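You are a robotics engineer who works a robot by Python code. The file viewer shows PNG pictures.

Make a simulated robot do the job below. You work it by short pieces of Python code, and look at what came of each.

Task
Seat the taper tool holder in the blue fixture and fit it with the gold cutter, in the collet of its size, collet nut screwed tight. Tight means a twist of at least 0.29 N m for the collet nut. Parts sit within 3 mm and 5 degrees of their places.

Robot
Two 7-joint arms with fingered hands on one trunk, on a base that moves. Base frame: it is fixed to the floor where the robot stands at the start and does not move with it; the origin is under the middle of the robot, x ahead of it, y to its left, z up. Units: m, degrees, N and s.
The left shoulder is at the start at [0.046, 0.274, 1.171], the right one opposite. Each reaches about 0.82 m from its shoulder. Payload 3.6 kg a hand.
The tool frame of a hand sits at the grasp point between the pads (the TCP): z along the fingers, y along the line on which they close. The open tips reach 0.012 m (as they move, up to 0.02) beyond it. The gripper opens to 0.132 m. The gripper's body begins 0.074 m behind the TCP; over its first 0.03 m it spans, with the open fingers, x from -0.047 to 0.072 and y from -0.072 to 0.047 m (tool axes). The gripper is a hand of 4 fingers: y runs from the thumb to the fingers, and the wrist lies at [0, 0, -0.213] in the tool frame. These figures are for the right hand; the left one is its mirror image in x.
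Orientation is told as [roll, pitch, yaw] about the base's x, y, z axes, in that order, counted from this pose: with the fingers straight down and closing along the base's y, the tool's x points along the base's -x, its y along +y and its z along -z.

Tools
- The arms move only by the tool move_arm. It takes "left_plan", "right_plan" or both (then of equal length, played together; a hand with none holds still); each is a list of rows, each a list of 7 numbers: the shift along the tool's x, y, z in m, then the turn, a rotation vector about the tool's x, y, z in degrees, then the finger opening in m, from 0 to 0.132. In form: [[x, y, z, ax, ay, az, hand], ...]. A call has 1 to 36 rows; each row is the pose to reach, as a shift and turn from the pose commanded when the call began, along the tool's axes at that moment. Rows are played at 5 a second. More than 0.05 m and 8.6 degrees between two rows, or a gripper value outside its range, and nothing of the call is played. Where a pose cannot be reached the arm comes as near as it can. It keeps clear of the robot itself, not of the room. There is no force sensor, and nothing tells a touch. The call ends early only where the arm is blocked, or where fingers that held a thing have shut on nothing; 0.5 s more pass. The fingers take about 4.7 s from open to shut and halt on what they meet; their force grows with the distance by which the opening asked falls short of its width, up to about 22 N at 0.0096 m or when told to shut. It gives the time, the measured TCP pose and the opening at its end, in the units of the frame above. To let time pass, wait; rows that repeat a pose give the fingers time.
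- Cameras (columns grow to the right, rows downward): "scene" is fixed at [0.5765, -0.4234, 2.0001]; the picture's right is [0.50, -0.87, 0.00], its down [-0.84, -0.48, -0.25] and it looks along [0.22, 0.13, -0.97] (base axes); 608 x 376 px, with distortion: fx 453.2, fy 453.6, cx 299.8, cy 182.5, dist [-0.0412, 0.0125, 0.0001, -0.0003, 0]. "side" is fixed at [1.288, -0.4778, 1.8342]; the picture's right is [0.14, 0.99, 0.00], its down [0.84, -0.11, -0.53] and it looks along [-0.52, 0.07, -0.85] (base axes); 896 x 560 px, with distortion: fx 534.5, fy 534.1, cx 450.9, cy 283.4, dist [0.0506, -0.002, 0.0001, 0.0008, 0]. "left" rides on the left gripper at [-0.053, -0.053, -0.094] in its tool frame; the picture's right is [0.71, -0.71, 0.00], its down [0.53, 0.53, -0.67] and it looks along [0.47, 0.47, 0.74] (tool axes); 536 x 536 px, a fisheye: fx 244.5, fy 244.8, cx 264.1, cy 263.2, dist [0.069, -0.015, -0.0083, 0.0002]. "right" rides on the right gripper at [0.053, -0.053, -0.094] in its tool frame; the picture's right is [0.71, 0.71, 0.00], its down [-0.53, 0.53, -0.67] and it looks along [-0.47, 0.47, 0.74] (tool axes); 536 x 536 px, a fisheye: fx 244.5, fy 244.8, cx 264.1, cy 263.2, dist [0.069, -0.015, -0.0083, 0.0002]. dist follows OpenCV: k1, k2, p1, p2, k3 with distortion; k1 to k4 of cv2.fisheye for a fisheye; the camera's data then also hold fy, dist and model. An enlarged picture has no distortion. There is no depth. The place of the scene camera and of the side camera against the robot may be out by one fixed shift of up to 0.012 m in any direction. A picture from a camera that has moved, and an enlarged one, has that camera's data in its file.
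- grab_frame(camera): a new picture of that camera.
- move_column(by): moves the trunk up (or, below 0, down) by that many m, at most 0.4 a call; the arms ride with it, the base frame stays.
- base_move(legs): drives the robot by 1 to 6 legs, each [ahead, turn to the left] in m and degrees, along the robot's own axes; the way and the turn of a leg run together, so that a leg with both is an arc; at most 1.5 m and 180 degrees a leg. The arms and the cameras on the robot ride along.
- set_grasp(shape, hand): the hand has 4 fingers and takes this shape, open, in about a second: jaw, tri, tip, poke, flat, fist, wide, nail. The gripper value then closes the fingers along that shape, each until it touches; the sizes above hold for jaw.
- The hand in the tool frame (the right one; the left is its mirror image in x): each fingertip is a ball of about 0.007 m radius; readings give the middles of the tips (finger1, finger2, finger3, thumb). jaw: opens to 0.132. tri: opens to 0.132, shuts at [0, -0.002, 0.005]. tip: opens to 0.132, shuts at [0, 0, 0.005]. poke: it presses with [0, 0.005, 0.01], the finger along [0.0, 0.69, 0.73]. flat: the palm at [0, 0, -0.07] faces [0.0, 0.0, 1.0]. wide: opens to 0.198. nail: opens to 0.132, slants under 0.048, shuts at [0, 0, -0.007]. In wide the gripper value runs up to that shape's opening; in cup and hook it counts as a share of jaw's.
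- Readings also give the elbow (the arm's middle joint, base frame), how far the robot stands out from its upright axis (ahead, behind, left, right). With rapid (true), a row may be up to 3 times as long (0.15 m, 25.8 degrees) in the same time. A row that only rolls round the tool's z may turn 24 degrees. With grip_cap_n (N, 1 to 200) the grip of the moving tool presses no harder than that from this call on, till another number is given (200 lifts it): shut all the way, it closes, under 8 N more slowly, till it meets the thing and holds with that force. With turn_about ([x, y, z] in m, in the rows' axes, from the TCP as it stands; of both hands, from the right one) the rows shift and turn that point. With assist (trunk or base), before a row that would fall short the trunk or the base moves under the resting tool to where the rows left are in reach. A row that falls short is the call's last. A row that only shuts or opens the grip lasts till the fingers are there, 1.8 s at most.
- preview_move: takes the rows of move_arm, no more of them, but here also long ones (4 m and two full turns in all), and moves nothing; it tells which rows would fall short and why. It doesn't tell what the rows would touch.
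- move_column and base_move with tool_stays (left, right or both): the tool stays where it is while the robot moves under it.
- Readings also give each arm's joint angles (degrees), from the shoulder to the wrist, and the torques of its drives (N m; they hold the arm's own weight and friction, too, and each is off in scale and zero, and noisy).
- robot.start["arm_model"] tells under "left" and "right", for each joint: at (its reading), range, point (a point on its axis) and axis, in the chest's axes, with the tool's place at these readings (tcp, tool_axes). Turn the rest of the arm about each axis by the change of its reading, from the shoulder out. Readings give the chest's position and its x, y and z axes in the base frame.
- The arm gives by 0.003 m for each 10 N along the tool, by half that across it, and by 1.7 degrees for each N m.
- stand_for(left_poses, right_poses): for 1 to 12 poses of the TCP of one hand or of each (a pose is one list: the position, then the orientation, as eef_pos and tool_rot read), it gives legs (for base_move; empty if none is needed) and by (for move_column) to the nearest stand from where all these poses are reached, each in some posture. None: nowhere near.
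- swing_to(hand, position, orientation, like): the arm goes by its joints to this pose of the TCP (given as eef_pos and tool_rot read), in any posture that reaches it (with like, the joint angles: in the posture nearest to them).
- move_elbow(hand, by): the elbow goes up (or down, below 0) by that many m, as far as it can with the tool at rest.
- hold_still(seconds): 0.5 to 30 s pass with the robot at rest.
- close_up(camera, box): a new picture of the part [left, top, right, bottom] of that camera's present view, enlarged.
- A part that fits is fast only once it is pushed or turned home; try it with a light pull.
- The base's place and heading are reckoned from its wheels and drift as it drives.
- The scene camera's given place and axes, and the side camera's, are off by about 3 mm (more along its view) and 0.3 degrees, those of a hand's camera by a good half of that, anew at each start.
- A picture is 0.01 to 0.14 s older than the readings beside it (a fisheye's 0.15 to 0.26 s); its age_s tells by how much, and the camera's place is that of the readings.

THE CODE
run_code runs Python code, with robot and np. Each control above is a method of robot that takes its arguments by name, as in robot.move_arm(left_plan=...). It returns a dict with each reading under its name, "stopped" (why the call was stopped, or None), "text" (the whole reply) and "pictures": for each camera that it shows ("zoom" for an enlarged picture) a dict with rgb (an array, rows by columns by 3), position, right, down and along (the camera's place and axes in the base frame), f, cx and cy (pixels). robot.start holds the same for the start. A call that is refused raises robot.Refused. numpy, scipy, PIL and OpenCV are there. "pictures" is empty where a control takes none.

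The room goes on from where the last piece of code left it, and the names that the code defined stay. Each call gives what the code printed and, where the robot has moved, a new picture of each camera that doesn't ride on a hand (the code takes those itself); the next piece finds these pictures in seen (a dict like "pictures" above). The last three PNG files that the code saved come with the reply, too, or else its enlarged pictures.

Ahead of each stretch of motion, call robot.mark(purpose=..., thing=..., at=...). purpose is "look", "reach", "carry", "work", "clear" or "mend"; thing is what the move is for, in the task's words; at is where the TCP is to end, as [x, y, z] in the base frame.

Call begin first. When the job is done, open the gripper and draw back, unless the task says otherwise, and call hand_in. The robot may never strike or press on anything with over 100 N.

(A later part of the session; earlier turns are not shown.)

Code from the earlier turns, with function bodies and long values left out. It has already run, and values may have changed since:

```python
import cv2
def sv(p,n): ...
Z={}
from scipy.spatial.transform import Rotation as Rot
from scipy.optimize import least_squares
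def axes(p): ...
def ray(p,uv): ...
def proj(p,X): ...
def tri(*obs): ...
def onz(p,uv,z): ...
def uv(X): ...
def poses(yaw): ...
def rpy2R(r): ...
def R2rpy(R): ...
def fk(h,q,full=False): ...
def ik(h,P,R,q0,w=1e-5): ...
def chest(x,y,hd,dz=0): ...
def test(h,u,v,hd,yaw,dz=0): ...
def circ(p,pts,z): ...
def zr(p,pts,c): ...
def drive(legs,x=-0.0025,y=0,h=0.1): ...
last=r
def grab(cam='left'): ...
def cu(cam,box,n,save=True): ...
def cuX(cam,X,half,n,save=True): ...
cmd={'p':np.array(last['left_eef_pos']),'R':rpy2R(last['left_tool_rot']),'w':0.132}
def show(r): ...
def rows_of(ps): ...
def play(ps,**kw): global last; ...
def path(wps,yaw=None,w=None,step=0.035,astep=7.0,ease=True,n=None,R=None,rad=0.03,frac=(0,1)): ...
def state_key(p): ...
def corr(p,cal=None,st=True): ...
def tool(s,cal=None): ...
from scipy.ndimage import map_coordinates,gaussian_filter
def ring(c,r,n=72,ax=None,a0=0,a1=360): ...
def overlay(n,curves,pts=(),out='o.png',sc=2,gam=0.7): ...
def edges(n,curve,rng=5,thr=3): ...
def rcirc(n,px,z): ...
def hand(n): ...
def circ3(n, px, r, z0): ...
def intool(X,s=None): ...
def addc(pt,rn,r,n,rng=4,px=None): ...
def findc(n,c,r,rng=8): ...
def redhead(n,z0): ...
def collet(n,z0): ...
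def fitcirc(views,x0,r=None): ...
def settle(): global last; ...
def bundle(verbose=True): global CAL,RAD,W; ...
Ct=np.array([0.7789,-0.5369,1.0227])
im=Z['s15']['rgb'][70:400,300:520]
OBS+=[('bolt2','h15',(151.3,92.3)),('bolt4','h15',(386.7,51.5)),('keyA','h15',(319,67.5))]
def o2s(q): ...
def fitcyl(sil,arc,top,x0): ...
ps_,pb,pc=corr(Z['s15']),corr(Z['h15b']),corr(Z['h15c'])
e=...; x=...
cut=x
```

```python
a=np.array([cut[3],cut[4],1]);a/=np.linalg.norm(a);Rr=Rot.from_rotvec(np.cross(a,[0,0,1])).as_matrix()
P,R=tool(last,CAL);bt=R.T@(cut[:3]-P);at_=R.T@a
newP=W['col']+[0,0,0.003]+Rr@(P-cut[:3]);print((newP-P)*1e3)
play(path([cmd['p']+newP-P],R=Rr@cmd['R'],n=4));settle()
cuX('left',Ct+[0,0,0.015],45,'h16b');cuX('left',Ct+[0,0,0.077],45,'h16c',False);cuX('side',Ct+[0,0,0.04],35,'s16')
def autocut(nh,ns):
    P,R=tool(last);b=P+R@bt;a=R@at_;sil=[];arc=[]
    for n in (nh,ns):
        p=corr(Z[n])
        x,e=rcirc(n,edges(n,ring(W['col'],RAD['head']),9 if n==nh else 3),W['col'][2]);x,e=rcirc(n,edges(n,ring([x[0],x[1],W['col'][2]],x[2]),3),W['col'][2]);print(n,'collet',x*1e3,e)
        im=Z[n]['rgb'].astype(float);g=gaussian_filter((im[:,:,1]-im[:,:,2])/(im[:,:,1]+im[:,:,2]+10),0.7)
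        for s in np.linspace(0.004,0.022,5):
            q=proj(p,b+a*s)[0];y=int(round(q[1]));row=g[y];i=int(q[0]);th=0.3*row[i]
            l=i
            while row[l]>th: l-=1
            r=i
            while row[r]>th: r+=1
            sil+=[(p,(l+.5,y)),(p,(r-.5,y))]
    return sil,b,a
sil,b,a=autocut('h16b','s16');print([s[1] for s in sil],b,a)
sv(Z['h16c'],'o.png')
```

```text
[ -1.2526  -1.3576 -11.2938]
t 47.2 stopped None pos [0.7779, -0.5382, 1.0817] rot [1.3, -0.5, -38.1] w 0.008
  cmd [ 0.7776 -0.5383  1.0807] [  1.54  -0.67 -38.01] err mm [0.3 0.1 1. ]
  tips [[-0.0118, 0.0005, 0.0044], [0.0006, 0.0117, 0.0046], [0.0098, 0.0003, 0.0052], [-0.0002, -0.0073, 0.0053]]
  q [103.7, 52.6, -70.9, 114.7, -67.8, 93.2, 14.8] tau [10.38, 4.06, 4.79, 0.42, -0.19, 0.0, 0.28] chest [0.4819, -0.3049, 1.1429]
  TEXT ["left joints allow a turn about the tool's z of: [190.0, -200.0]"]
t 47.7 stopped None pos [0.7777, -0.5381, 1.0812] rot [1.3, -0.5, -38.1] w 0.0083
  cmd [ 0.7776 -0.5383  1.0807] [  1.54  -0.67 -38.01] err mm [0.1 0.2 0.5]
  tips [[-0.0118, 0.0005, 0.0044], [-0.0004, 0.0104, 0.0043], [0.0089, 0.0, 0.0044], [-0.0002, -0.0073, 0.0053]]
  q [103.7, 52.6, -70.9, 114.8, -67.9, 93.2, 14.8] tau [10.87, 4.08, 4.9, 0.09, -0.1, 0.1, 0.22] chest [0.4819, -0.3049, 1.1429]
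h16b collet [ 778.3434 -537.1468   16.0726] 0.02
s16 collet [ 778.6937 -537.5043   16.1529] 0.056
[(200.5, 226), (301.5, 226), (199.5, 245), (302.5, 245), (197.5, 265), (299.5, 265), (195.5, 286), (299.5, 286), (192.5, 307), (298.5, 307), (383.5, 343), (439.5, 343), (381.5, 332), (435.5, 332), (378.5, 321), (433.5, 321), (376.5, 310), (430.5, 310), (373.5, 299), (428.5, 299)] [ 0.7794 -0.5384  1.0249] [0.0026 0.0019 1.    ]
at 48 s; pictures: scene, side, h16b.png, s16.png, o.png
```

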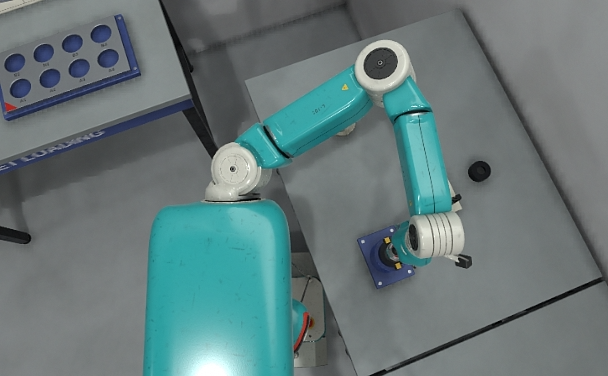

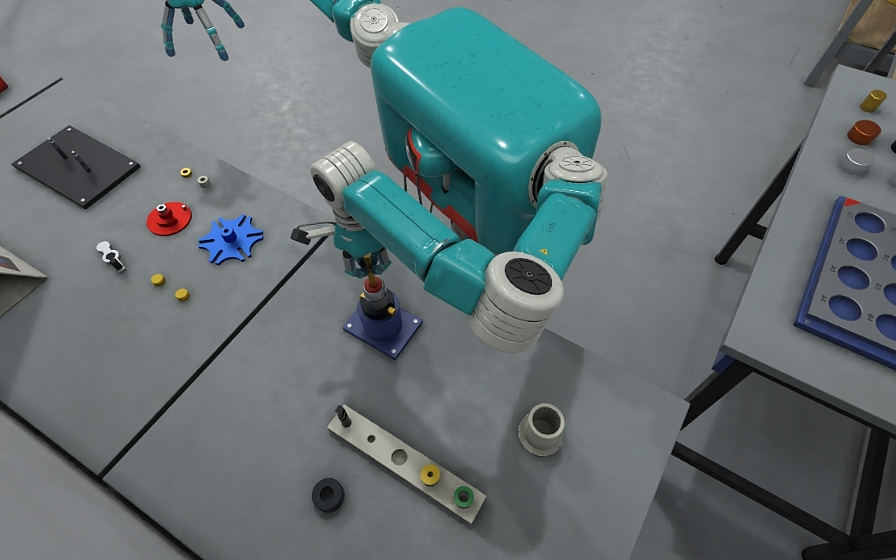

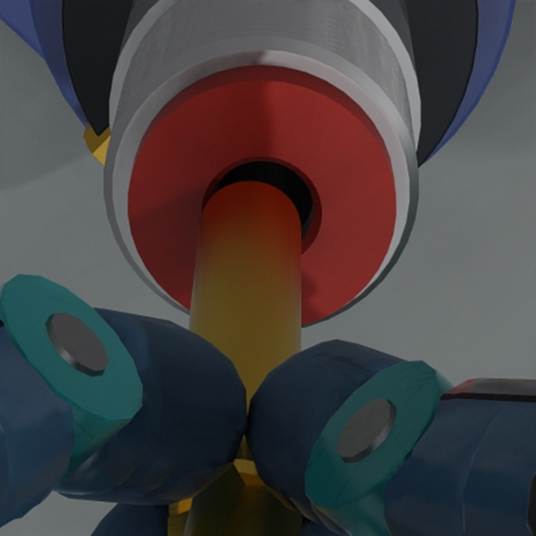

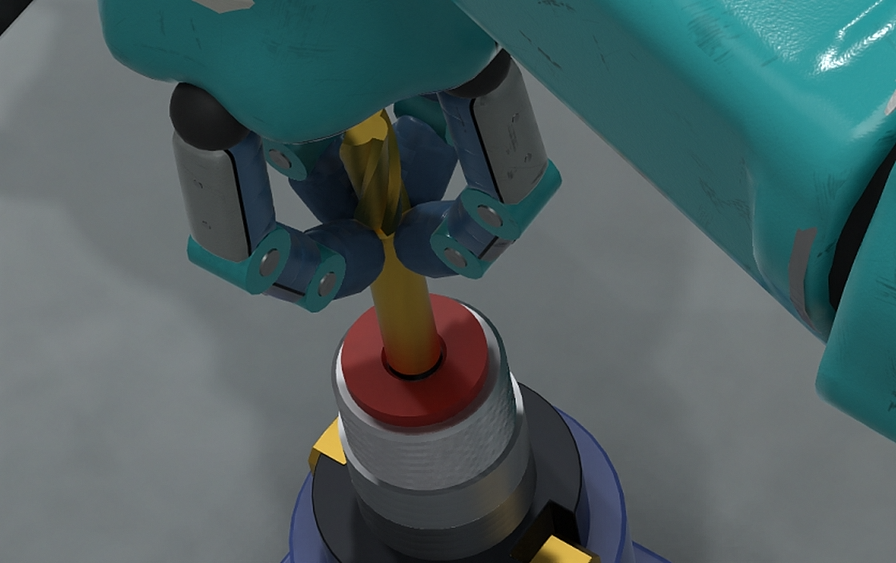

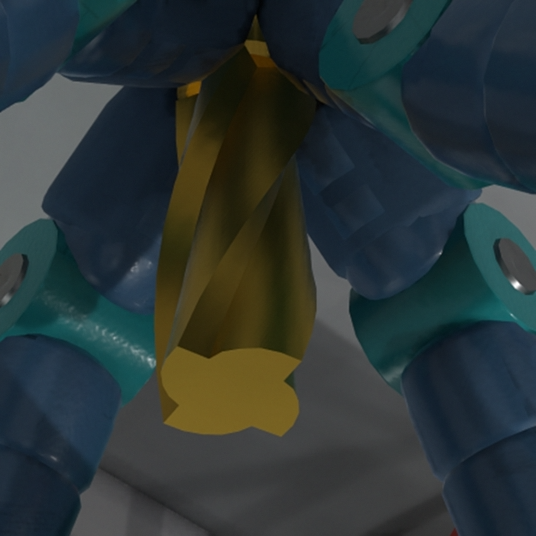

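```python
ps_,pb,pc=corr(Z['s16']),corr(Z['h16b']),corr(Z['h16c'])
sh=np.array([778.6937-778.3434,-537.5043+537.1468,0])*1e-3
pb['position']=pb['position']+sh;pc['position']=pc['position']+sh
x,e=fitcyl([(pb if i<10 else ps_,s[1]) for i,s in enumerate(sil)],[(pb,(251,181)),(pb,(216,193)),(pb,(287,194)),(ps_,(413,375))],[(pc,(229,391),1)],cut)
print(x,e.round(2));print('tilt deg',np.degrees(x[3:5]),'bottom - collet',(x[:3]-W['col'])*1e3)
```

```text
[ 0.7798 -0.5372  1.0256  0.0006 -0.0032  0.0869  0.0058] [ 0.15  0.2   0.02  0.31 -0.01 -0.03 -0.06 -0.03  0.01 -0.14  0.18  0.11  0.01 -0.19  0.04 -0.06 -0.13 -0.14 -0.09 -0.01 -0.29 -0.09 -0.02  0.27
 -0.    0.02  0.02]
tilt deg [ 0.0333 -0.1817] bottom - collet [1.1301 0.3047 2.5288]
at 48 s; pictures: none, as the robot has not moved
```

```python
robot.mark(purpose='work',thing='gold cutter',at=[0.7765,-0.5386,1.038])
p0=cmd['p'].copy();d=np.array([-0.0012,-0.0003,0])
play([(p0+d+[0,0,-z],cmd['R'],cmd['w']) for z in (0.0005,0.0025,0.005,0.009,0.014)])
cuX('left',Ct+[0,0,0.035],110,'h17');cuX('side',Ct+[0,0,0.04],35,'s17')
```

```text
t 49.2 stopped None pos [0.7752, -0.5371, 1.0674] rot [1.3, -0.5, -38.1] w 0.0082
  cmd [ 0.7764 -0.5386  1.0667] [  1.54  -0.67 -38.01] err mm [-1.2  1.5  0.7]
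  tips [[-0.0118, 0.0005, 0.0044], [0.0003, 0.0112, 0.0047], [0.009, -0.0001, 0.0051], [-0.0002, -0.0073, 0.0053]]
  q [102.4, 52.1, -71.7, 115.9, -69.5, 91.9, 15.6] tau [10.91, 4.03, 5.0, 0.41, -0.08, 0.14, 0.23] chest [0.4819, -0.3049, 1.1429]
  TEXT ["left joints allow a turn about the tool's z of: [190.0, -200.0]"]
at 49 s; pictures: scene, side, h17.png, s17.png
```

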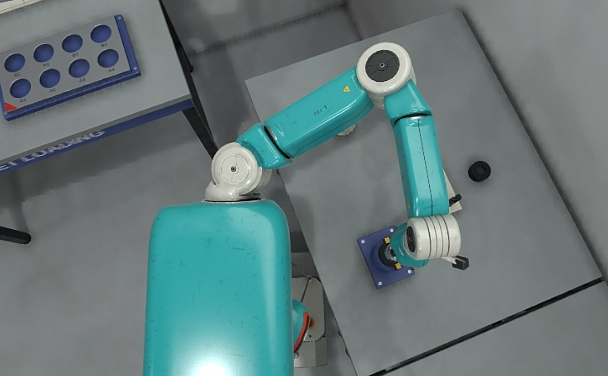

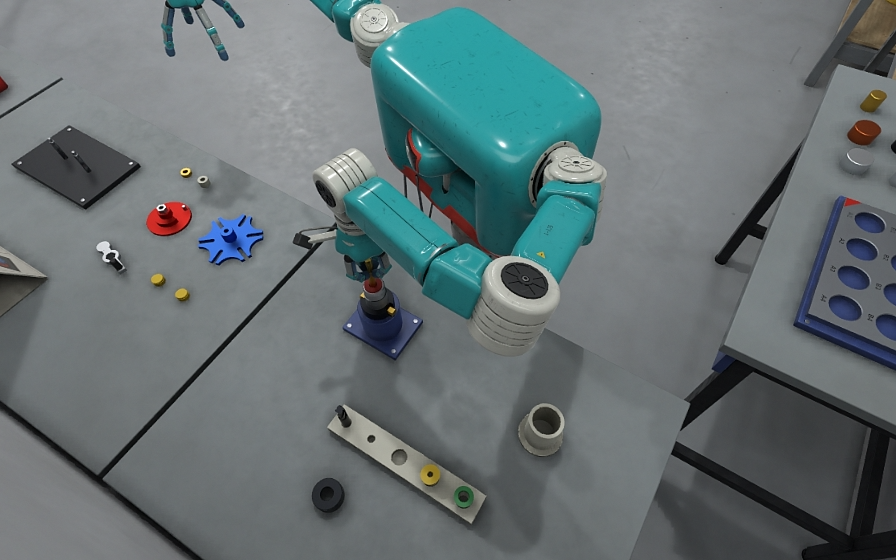

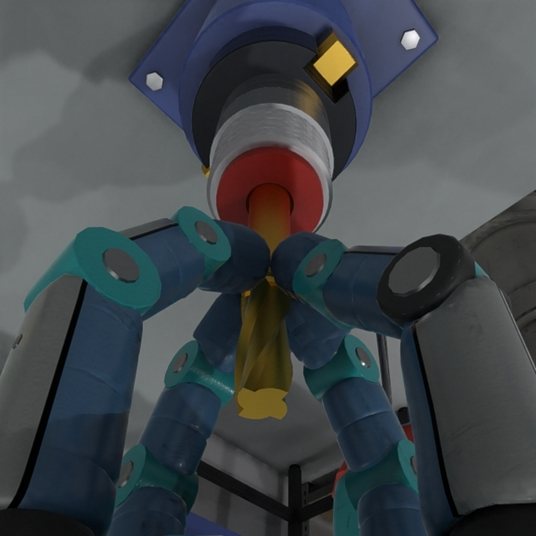

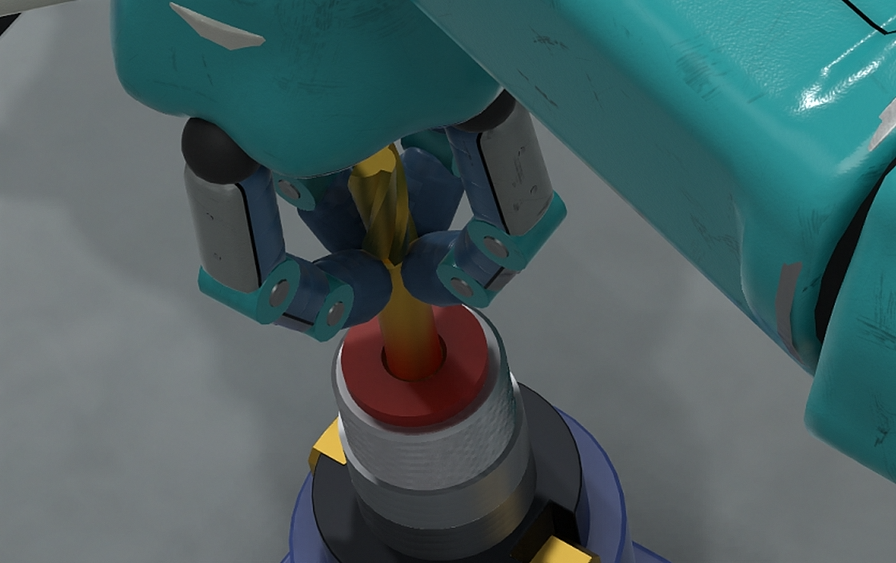

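```python
play(path([[0.7771,-0.5393,1.0355]],step=0.007))
cuX('left',Ct+[0,0,0.015],110,'h18');cuX('side',Ct+[0,0,0.02],35,'s18')
```

```text
t 50.9 stopped None pos [0.7767, -0.5386, 1.0372] rot [1.3, -0.5, -38.1] w 0.0085
  cmd [ 0.7771 -0.5393  1.0355] [  1.54  -0.67 -38.01] err mm [-0.4  0.7  1.7]
  tips [[-0.0118, 0.0005, 0.0044], [-0.0001, 0.0114, 0.0038], [0.0088, -0.0001, 0.0039], [-0.0002, -0.0073, 0.0053]]
  q [99.4, 51.3, -73.6, 117.5, -73.5, 89.4, 16.6] tau [10.2, 4.37, 4.51, 0.78, -0.07, -0.03, 0.25] chest [0.4818, -0.3047, 1.143]
  TEXT ["left joints allow a turn about the tool's z of: [190.0, -160.0]"]
at 51 s; pictures: scene, side, h18.png, s18.png
```

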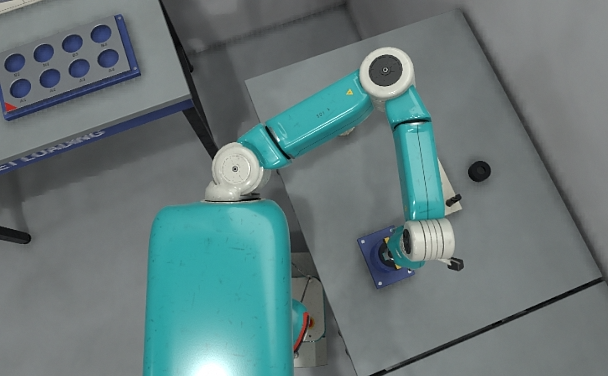

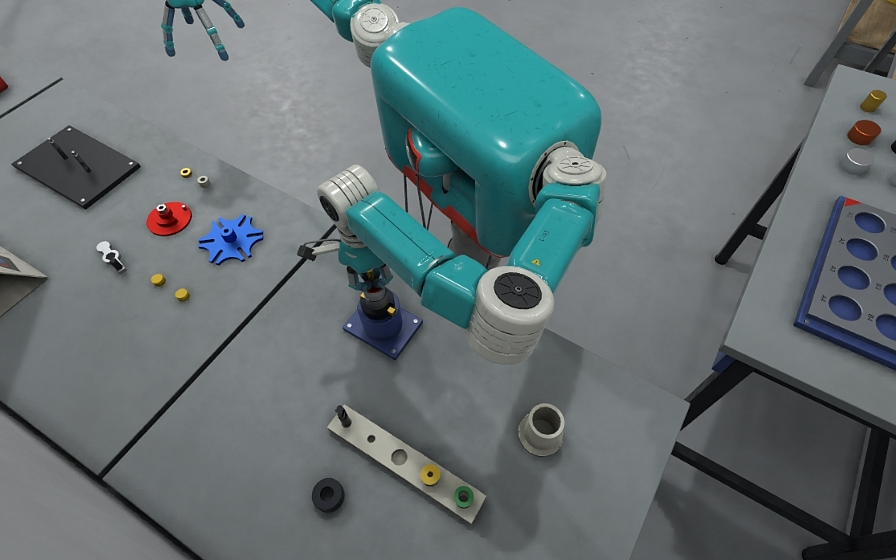

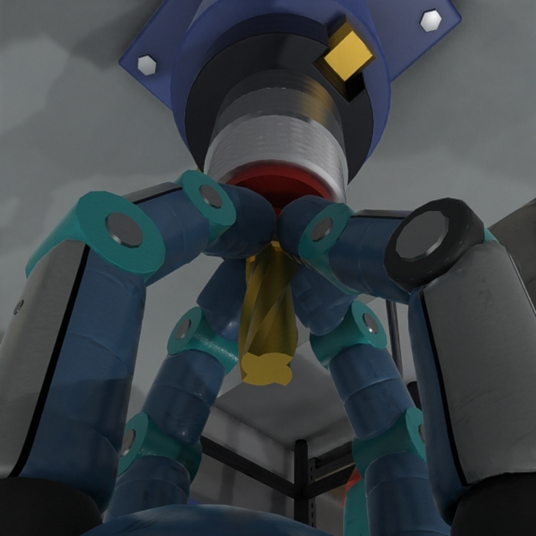

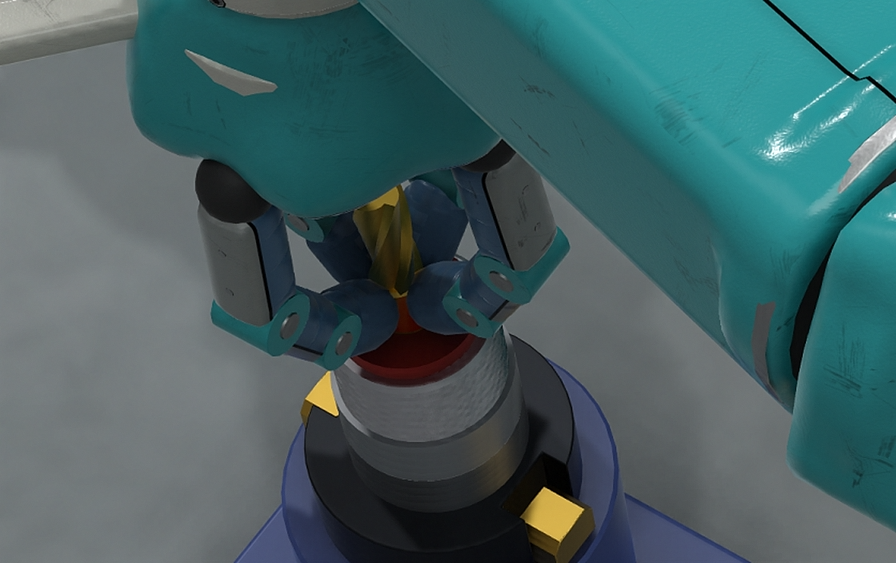

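```python
robot.mark(purpose='clear',thing='gold cutter',at=[0.778,-0.538,1.10])
play([(cmd['p']+[0.0005,0.0005,0.001],cmd['R'],0.032)])
N=W['nut'];print(N)
robot.mark(purpose='reach',thing='collet nut',at=[float(N[0]),float(N[1]),0.881])
play(path([[0.778,-0.538,1.115],[0.86,-0.566,1.10],[N[0],N[1]-0.0005,0.98],[N[0],N[1]-0.0005,0.880]],yaw=37,w=0.066,step=0.03,frac=(0.1,0.8),rad=0.025))
cuX('left',N,110,'h19');cuX('side',Ct+[0,0,0.01],35,'s19');cuX('scene',Ct+[0,0,0.0],32,'c19')
```

```text
t 51.6 stopped None pos [0.7772, -0.5391, 1.038] rot [1.4, -0.5, -38.1] w 0.0135
  cmd [ 0.7776 -0.5388  1.0365] [  1.54  -0.67 -38.01] err mm [-0.4 -0.3  1.5]
  tips [[-0.0147, 0.0006, 0.0046], [-0.0003, 0.0146, 0.0043], [0.012, -0.0001, 0.0046], [-0.0005, -0.0122, 0.0049]]
  q [99.4, 51.5, -73.5, 117.6, -73.4, 89.4, 16.5] tau [10.83, 3.98, 4.85, 0.92, -0.15, 0.07, 0.28] chest [0.4819, -0.3049, 1.1429]
  TEXT ["left joints allow a turn about the tool's z of: [190.0, -160.0]"]
[ 1.092  -0.6442  0.8869]
t 56.6 stopped None pos [1.0896, -0.6461, 0.8948] rot [-0.6, 1.8, 36.9] w 0.0648
  cmd [ 1.092  -0.6447  0.88  ] [ 0.  0. 37.] err mm [-2.4 -1.4 14.8]
  tips [[-0.0388, -0.0003, 0.0059], [0.0, 0.0387, 0.0056], [0.0374, -0.0002, 0.0024], [0.0003, -0.0385, 0.0049]]
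  q [82.1, 42.8, -82.4, 44.0, -80.4, 79.7, 21.0] tau [1.56, 3.4, -2.42, 1.64, -1.27, 0.35, 0.29] chest [0.4787, -0.3046, 1.1451]
  TEXT ["left joints allow a turn about the tool's z of: [190.0, -150.0]"]
at 57 s; pictures: scene, side, h19.png, s19.png, c19.png
```

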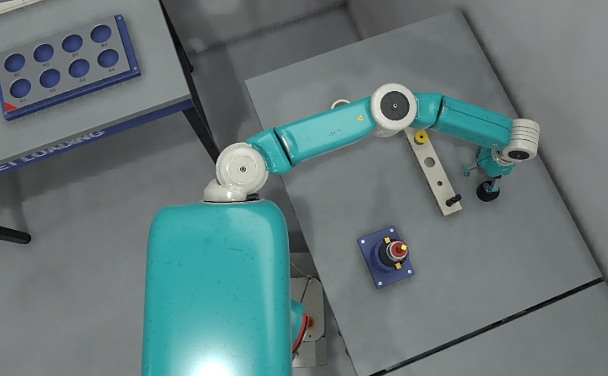

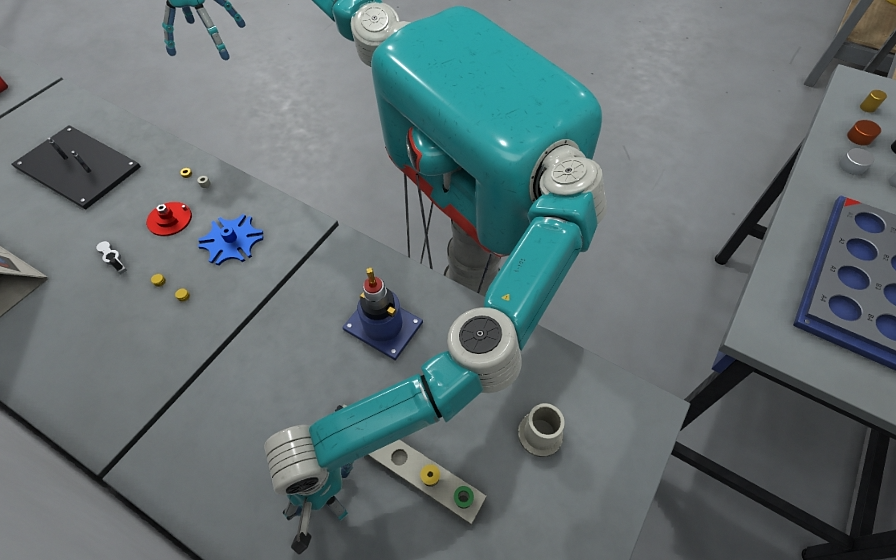

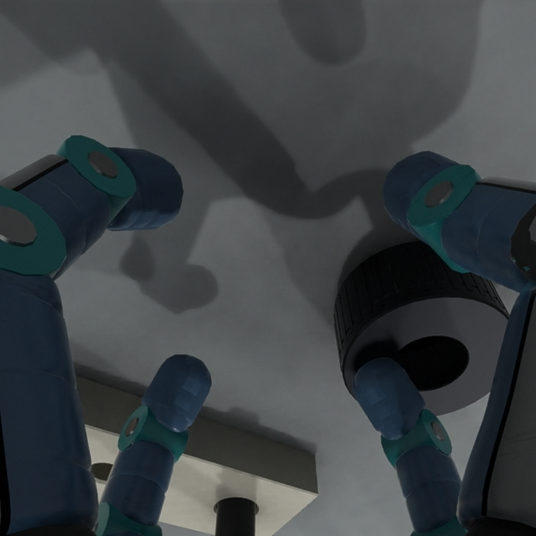

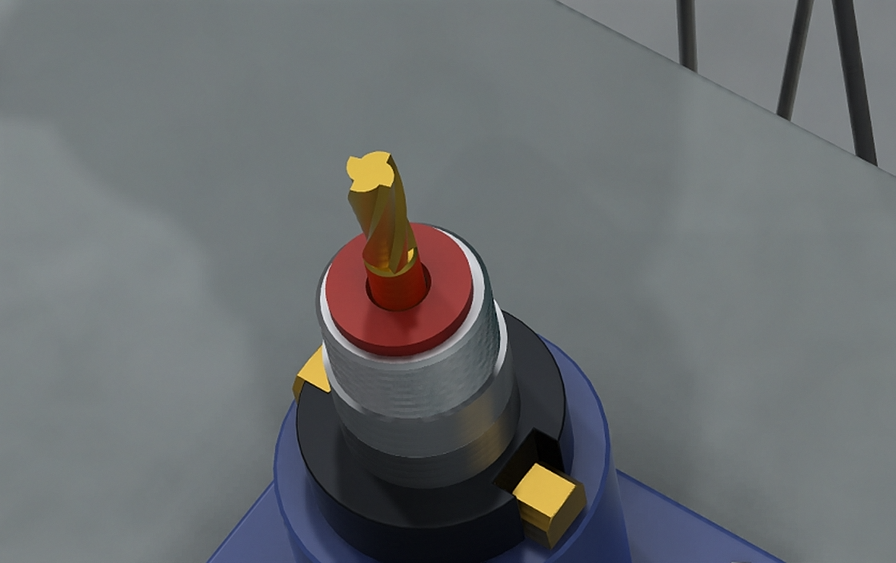

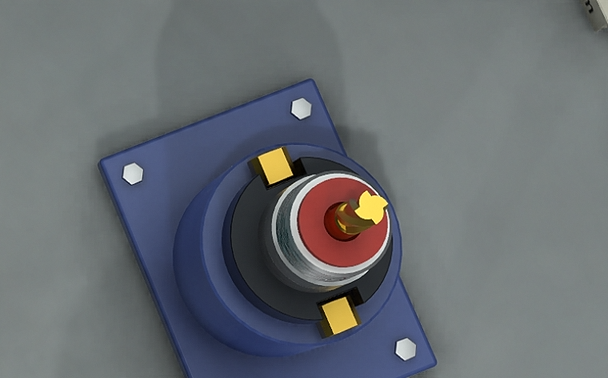

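```python
print(last['text'])
robot.mark(purpose='mend',thing='collet nut',at=[1.091,-0.645,0.92])
play(path([[1.091,-0.645,0.92]],step=0.01));settle()
p=corr(Z['h19']);N2=onz(p,(428,364),0.8869);print(N2)
cuX('left',N2,75,'h20');cuX('scene',N2,32,'c20');hand('h20f')
```

```text
time: 56.6
left_eef_pos: [1.0896, -0.6461, 0.8948]
left_tool_rot: [-0.6, 1.8, 36.9]
left_width: 0.0648
left_shape: jaw
left_fingertips: [[-0.0388, -0.0003, 0.0059], [0.0, 0.0387, 0.0056], [0.0374, -0.0002, 0.0024], [0.0003, -0.0385, 0.0049]]
left_joint angles: [82.1, 42.8, -82.4, 44.0, -80.4, 79.7, 21.0]
left_joint torques: [1.56, 3.4, -2.42, 1.64, -1.27, 0.35, 0.29]
left_elbow: [0.9905, -0.3761, 1.1494]
right_eef_pos: [0.2635, -0.8194, 1.1828]
right_tool_rot: [0.1, 0.0, -57.5]
right_width: 0.1319
right_shape: jaw
right_fingertips: [[0.0717, 0.0, 0.0049], [0.0001, 0.0721, 0.0052], [-0.0714, 0.0004, 0.0049], [-0.0008, -0.0733, 0.0043]]
right_joint angles: [79.8, 103.1, -43.9, 106.1, -62.8, 115.1, 121.7]
right_joint torques: [6.07, 3.41, 5.03, -1.3, 0.02, 0.14, 0.06]
right_elbow: [0.0468, -0.6858, 1.2626]
left joints allow a turn about the tool's z of: [190.0, -150.0]
trunk travel left (down, up): [-0.421, 0.255]
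robot x, y, heading: [0.4785, -0.2972, -57.6]
stands out: [0.693, 0.259, 0.456, 0.642]
chest position: [0.4787, -0.3046, 1.1451]
chest axes: [[0.5357, -0.8439, -0.0283], [0.8443, 0.5359, 0.0011], [0.0142, -0.0245, 0.9996]]
t 58.2 stopped None pos [1.0907, -0.6447, 0.9203] rot [-0.1, 0.0, 37.0] w 0.0646
  cmd [ 1.091 -0.645  0.92 ] [ 0.  0. 37.] err mm [-0.3  0.3  0.3]
  tips [[-0.0388, -0.0003, 0.0059], [0.0, 0.0387, 0.0056], [0.0395, -0.0002, 0.0057], [0.0003, -0.0385, 0.0049]]
  q [84.9, 44.1, -82.9, 45.9, -80.9, 83.1, 22.7] tau [15.01, 6.47, 3.58, 0.95, -0.08, 0.18, 0.23] chest [0.4816, -0.3062, 1.1429]
  TEXT ["left joints allow a turn about the tool's z of: [190.0, -150.0]"]
t 58.7 stopped None pos [1.091, -0.6445, 0.9201] rot [0.0, -0.1, 37.1] w 0.0648
  cmd [ 1.091 -0.645  0.92 ] [ 0.  0. 37.] err mm [0.  0.5 0.1]
  tips [[-0.0388, -0.0003, 0.0059], [0.0, 0.0387, 0.0056], [0.0395, -0.0004, 0.005], [0.0003, -0.0385, 0.0049]]
  q [84.8, 44.1, -82.9, 45.9, -80.9, 83.1, 22.7] tau [14.6, 5.95, 3.53, 1.04, -0.11, 0.06, 0.23] chest [0.4816, -0.3062, 1.143]
[ 1.056  -0.6856  0.8869]
at 59 s; pictures: scene, side, h20.png, c20.png, h20f.png
```

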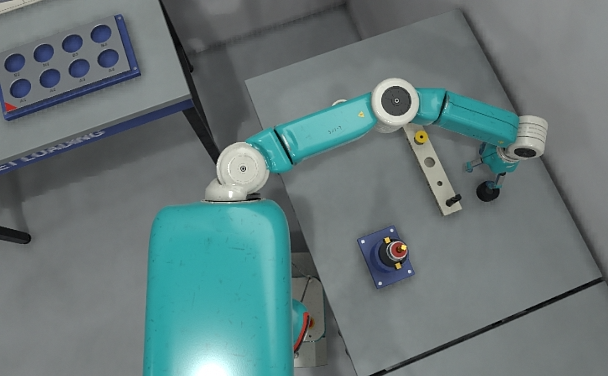

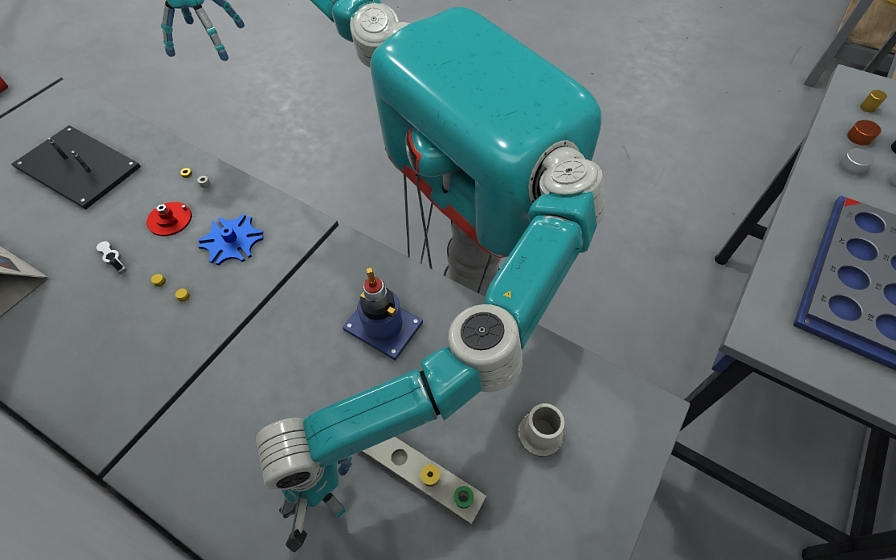

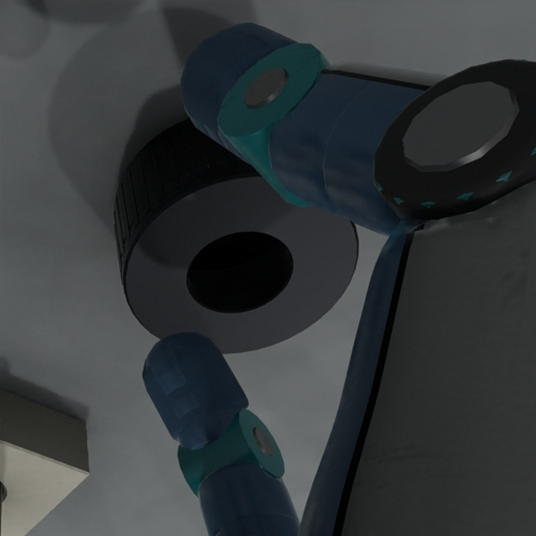

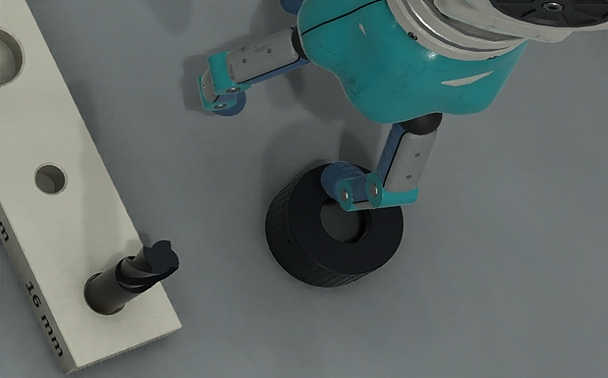

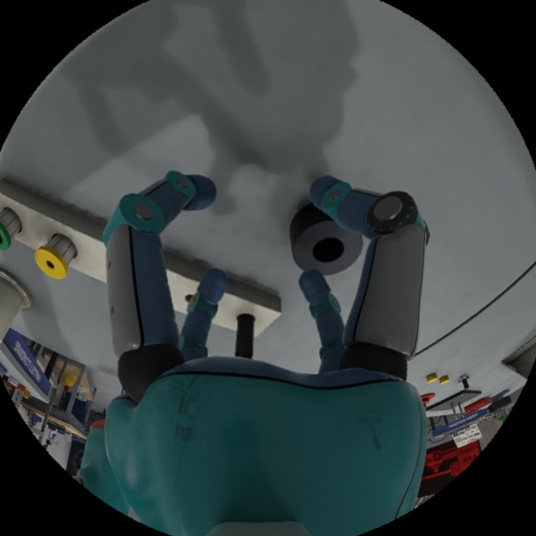

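```python
N2,e=tri((corr(Z['h20']),(240,273)),(corr(Z['c20']),(346,218.5)));print(N2,e)
print(circ3('h20',[(126,285),(358,240),(245,351),(160,213),(230,177),(320,319),(150,331)],0.0245,0.887))
print('black',proj(corr(Z['c20']),W['black']),'rack corner',proj(corr(Z['c20']),W['rackc1']))
print('cutter top',tri((corr(Z['s19']),(371,172)),(corr(Z['c19']),(372,207))))
robot.mark(purpose='mend',thing='collet nut',at=[float(N2[0]),float(N2[1]),0.881])
play(path([[N2[0],N2[1]-0.0004,0.912]],w=0.072,step=0.014))
err=np.array(last['left_eef_pos'])-cmd['p']
if np.abs(err).max()<0.003:
    play(path([[N2[0],N2[1]-0.0004,0.880]],w=0.066,step=0.009))
cuX('left',N2,110,'h21')
```

```text
[ 1.0551 -0.6861  0.8867] [np.float64(0.8), np.float64(0.8)]
(array([ 1.0552, -0.6869,  0.8869]), 0.032)
black [[160.2974 257.0418]] rack corner [[180.9621 326.7626]]
cutter top (array([ 0.7796, -0.5378,  1.0686]), [np.float64(0.28), np.float64(0.28)])
t 60.1 stopped None pos [1.0543, -0.686, 0.9114] rot [0.0, -0.1, 37.1] w 0.0714
  cmd [ 1.0551 -0.6865  0.912 ] [ 0.  0. 37.] err mm [-0.8  0.5 -0.6]
  tips [[-0.0415, -0.0001, 0.0055], [-0.0004, 0.0417, 0.0058], [0.0411, -0.0002, 0.0049], [-0.0002, -0.0418, 0.0045]]
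  q [86.2, 34.2, -83.0, 36.0, -81.1, 83.3, 22.8] tau [15.24, 5.96, 2.82, 0.93, -0.15, -0.02, 0.2] chest [0.4816, -0.3064, 1.143]
  TEXT ["left joints allow a turn about the tool's z of: [190.0, -150.0]"]
t 61.5 stopped None pos [1.0559, -0.6856, 0.8827] rot [0.0, -0.1, 37.1] w 0.0664
  cmd [ 1.0551 -0.6865  0.88  ] [ 0.  0. 37.] err mm [0.8 0.9 2.7]
  tips [[-0.0401, -0.0001, 0.005], [-0.0003, 0.0401, 0.0053], [0.0402, 0.0002, 0.0048], [-0.0001, -0.0395, 0.0045]]
  q [83.6, 32.2, -83.4, 33.7, -81.7, 80.6, 21.8] tau [15.79, 6.57, 2.54, 1.42, -0.1, 0.06, 0.27] chest [0.4817, -0.3062, 1.143]
  TEXT ["left joints allow a turn about the tool's z of: [190.0, -150.0]"]
at 61 s; pictures: scene, side, h21.png
```

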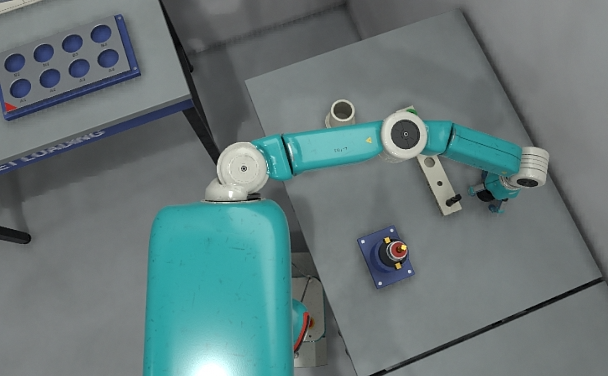

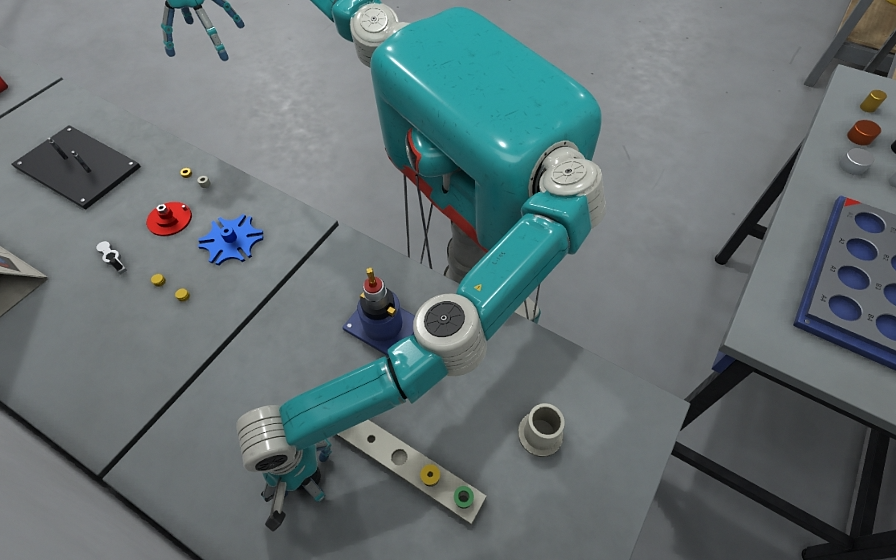

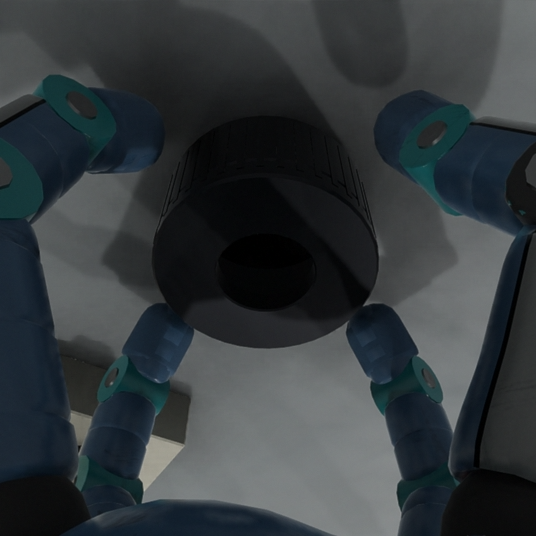

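```python
robot.mark(purpose='reach',thing='collet nut',at=[float(N2[0]),float(N2[1]),0.880])
q=cmd['p']+[-0.0003,-0.0005,-0.002]
play([(q,cmd['R'],0.062),(q,cmd['R'],0.034)])
cuX('left',N2,110,'h22')
if 0.04<last['left_width']<0.052:
    robot.mark(purpose='carry',thing='collet nut',at=[0.779,-0.5372,1.03])
    play(path([[q[0],q[1],0.99],[0.90,-0.60,1.125],[0.779,-0.5375,1.125]],yaw=100,step=0.02,frac=(0.2,0.95),rad=0.045))
    if np.abs(np.array(last['left_eef_pos'])-cmd['p']).max()<0.003: play(path([[0.779,-0.5375,1.10]],step=0.008))
    settle()
    cuX('left',Ct+[0,0,0.06],115,'h23');cuX('side',Ct+[0,0,0.04],35,'s23')
```

```text
t 63.5 stopped None pos [1.0556, -0.6866, 0.8781] rot [0.0, -0.1, 37.1] w 0.046
  cmd [ 1.0548 -0.687   0.878 ] [ 0.  0. 37.] err mm [0.8 0.4 0.1]
  tips [[-0.0287, 0.0002, 0.0053], [-0.0001, 0.0279, 0.0045], [0.0267, -0.0002, 0.0039], [-0.0001, -0.0277, 0.0045]]
  q [83.5, 31.8, -83.4, 33.0, -81.7, 80.5, 21.4] tau [17.23, 7.07, 2.86, 1.26, -0.08, 0.13, 0.28] chest [0.4818, -0.3064, 1.143]
  TEXT ["left joints allow a turn about the tool's z of: [190.0, -150.0]"]
t 70.5 stopped None pos [0.7798, -0.5364, 1.1259] rot [0.2, 0.0, 100.1] w 0.0466
  cmd [ 0.779  -0.5375  1.125 ] [  0.   0. 100.] err mm [0.8 1.1 0.9]
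  tips [[-0.0287, 0.0002, 0.0053], [-0.0002, 0.0284, 0.0043], [0.0267, -0.0002, 0.0039], [-0.0001, -0.0277, 0.0045]]
  q [116.6, 56.5, -80.5, 111.4, -58.3, 88.5, 146.3] tau [10.2, 3.73, 4.58, -0.61, -0.15, 0.06, 0.27] chest [0.4816, -0.3061, 1.1434]
  TEXT ["left joints allow a turn about the tool's z of: [330.0, -30.0]"]
t 71.8 stopped None pos [0.7791, -0.537, 1.1014] rot [0.1, 0.0, 100.1] w 0.0462
  cmd [ 0.779  -0.5375  1.1   ] [  0.   0. 100.] err mm [0.1 0.5 1.4]
  tips [[-0.0296, 0.0007, 0.0039], [-0.0002, 0.0284, 0.0043], [0.0267, -0.0002, 0.0039], [-0.0001, -0.0277, 0.0045]]
  q [114.4, 56.1, -81.8, 113.9, -61.0, 85.7, 147.7] tau [10.45, 3.8, 4.91, -0.25, -0.09, 0.07, 0.26] chest [0.4816, -0.3061, 1.1434]
  TEXT ["left joints allow a turn about the tool's z of: [330.0, -70.0]"]
t 72.3 stopped None pos [0.779, -0.537, 1.1015] rot [0.2, 0.0, 100.1] w 0.0462
  cmd [ 0.779  -0.5375  1.1   ] [  0.   0. 100.] err mm [0.  0.5 1.5]
  tips [[-0.0296, 0.0007, 0.0039], [-0.0002, 0.0284, 0.0043], [0.0267, -0.0002, 0.0039], [-0.0001, -0.0277, 0.0045]]
  q [114.4, 56.1, -81.8, 113.9, -61.0, 85.7, 147.7] tau [10.85, 4.04, 4.97, -0.54, -0.06, 0.13, 0.24] chest [0.4816, -0.3062, 1.1434]
at 72 s; pictures: scene, side, h22.png, h23.png, s23.png
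```

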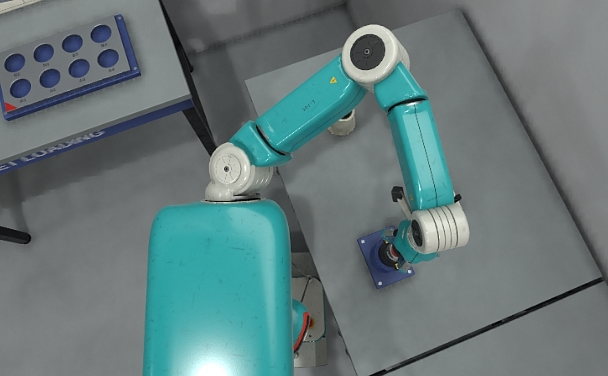

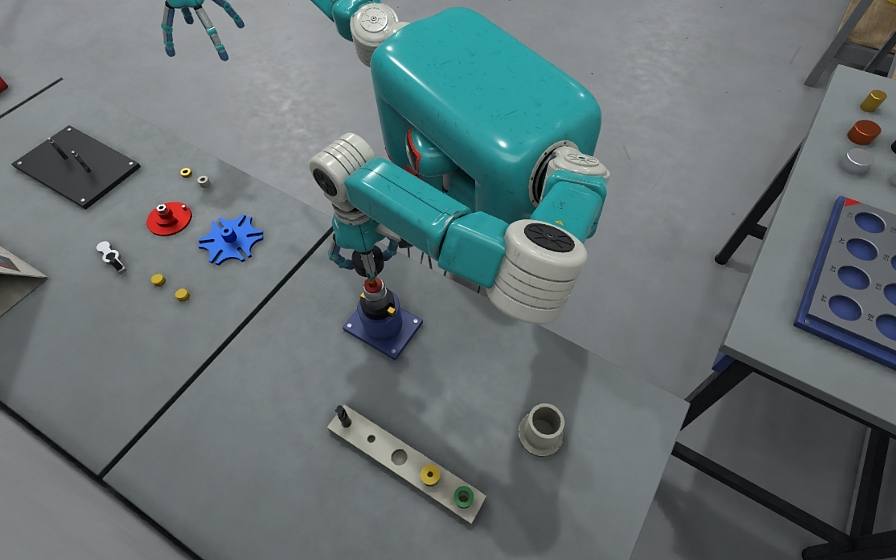

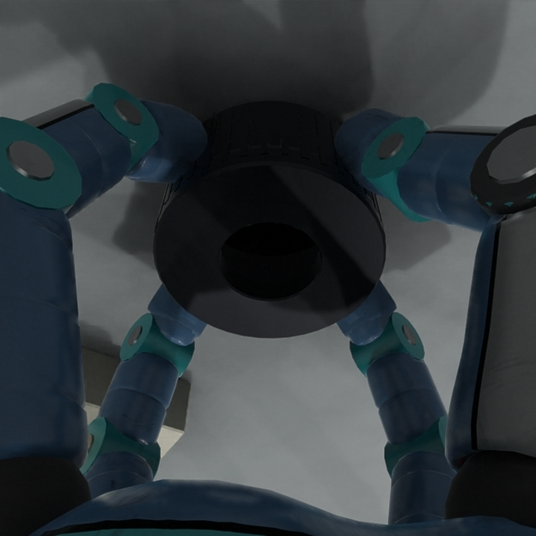

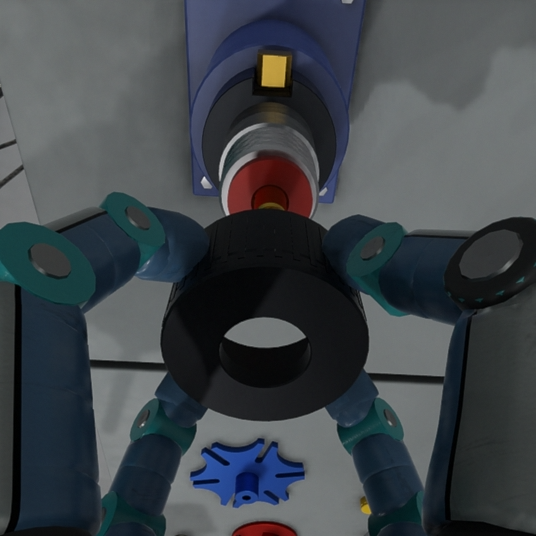

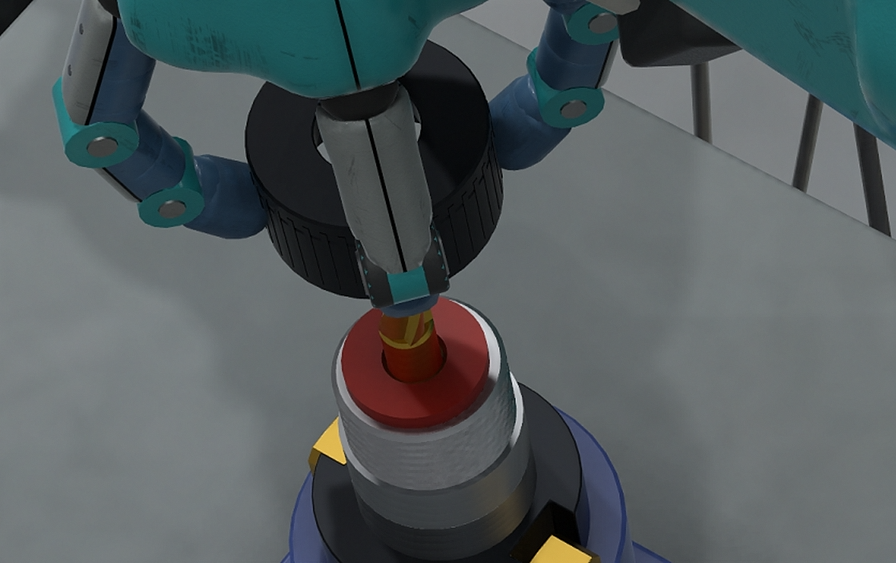

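```python
cuX('left',Ct+[0,0,0.08],65,'h23b',False);cuX('left',Ct+[0,0,-0.04],55,'h23c')
ph,ps_=corr(Z['h23']),corr(Z['s23'])
x,e=fitcirc([(ph,[(161,342),(368,342),(265,419),(265,268),(190,394),(340,394)]),(ps_,[(246,135),(265,85),(492,125),(430,42),(470,72),(290,207),(330,224),(460,190)])],[0.779,-0.537,1.11,0.0245]);print(x,e,intool(x[:3]))
def fitnut(views,c0):
    E=[]
    for n in views:
        p=corr(Z[n]);d=p['position']-c0;az=np.degrees(np.arctan2(d[1],d[0]))
        rt=[(az+100,az+260)] if Z[n]['cam']=='left' else [(az+90,az+140),(az+235,az+270)]
        rb=[(az-30,az+30)] if Z[n]['cam']=='left' else [(az-65,az-15),(az+35,az+70)]
        for a0,a1 in rt: E+=[(p,q,0) for q in edges(n,ring(c0,0.0245,20,a0=a0,a1=a1),4,thr=1)]
        for a0,a1 in rb: E+=[(p,q,1) for q in edges(n,ring(c0-[0,0,0.027],0.0247,20,a0=a0,a1=a1),8,thr=1)]
    def f(x):
        a=np.array([x[3],x[4],1]);a/=np.linalg.norm(a);r=[]
        for p,q,k in E:
            c=x[:3]-a*k*x[6];o,d=ray(p,q);X=o+d*((c-o)@a)/(d@a);r.append((np.linalg.norm(X-c)-x[5])*1e3)
        return np.r_[r,(x[6]-0.027)*300]
    s=least_squares(f,[*c0,0,0,0.0246,0.027],x_scale=[1e-3]*3+[.01,.01,1e-3,1e-3],loss='cauchy',f_scale=0.2);return s.x,np.median(np.abs(s.fun)),len(E)
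nx,e,k=fitnut(['h23b','s23'],x[:3]);print(nx,e,k,np.degrees(nx[3:5]))
print('collet by hand',findc('h23c',W['col'],RAD['head'],6),W['col'])
a=np.array([nx[3],nx[4],1]);cs=[ring(nx[:3],nx[5],ax=a),ring(nx[:3]-a*nx[6],nx[5],ax=a),ring(nx[:3],0.0112,ax=a)]
overlay('h23b',cs,gam=0.5);overlay('s23',cs,out='o2.png',gam=0.5,sc=1)
```

```text
[ 0.7804 -0.5356  1.1121  0.024 ] 0.731 [-0.0011 -0.0015 -0.0106]
[ 0.7798 -0.5359  1.1116 -0.013  -0.0023  0.0248  0.0257] 0.04608249183899252 104 [-0.7456 -0.1346]
collet by hand (array([ 0.7796, -0.5364,  1.0253]), 0.062) [ 0.7787 -0.5375  1.0231]
at 72 s; pictures: h23c.png, o.png, o2.png
```

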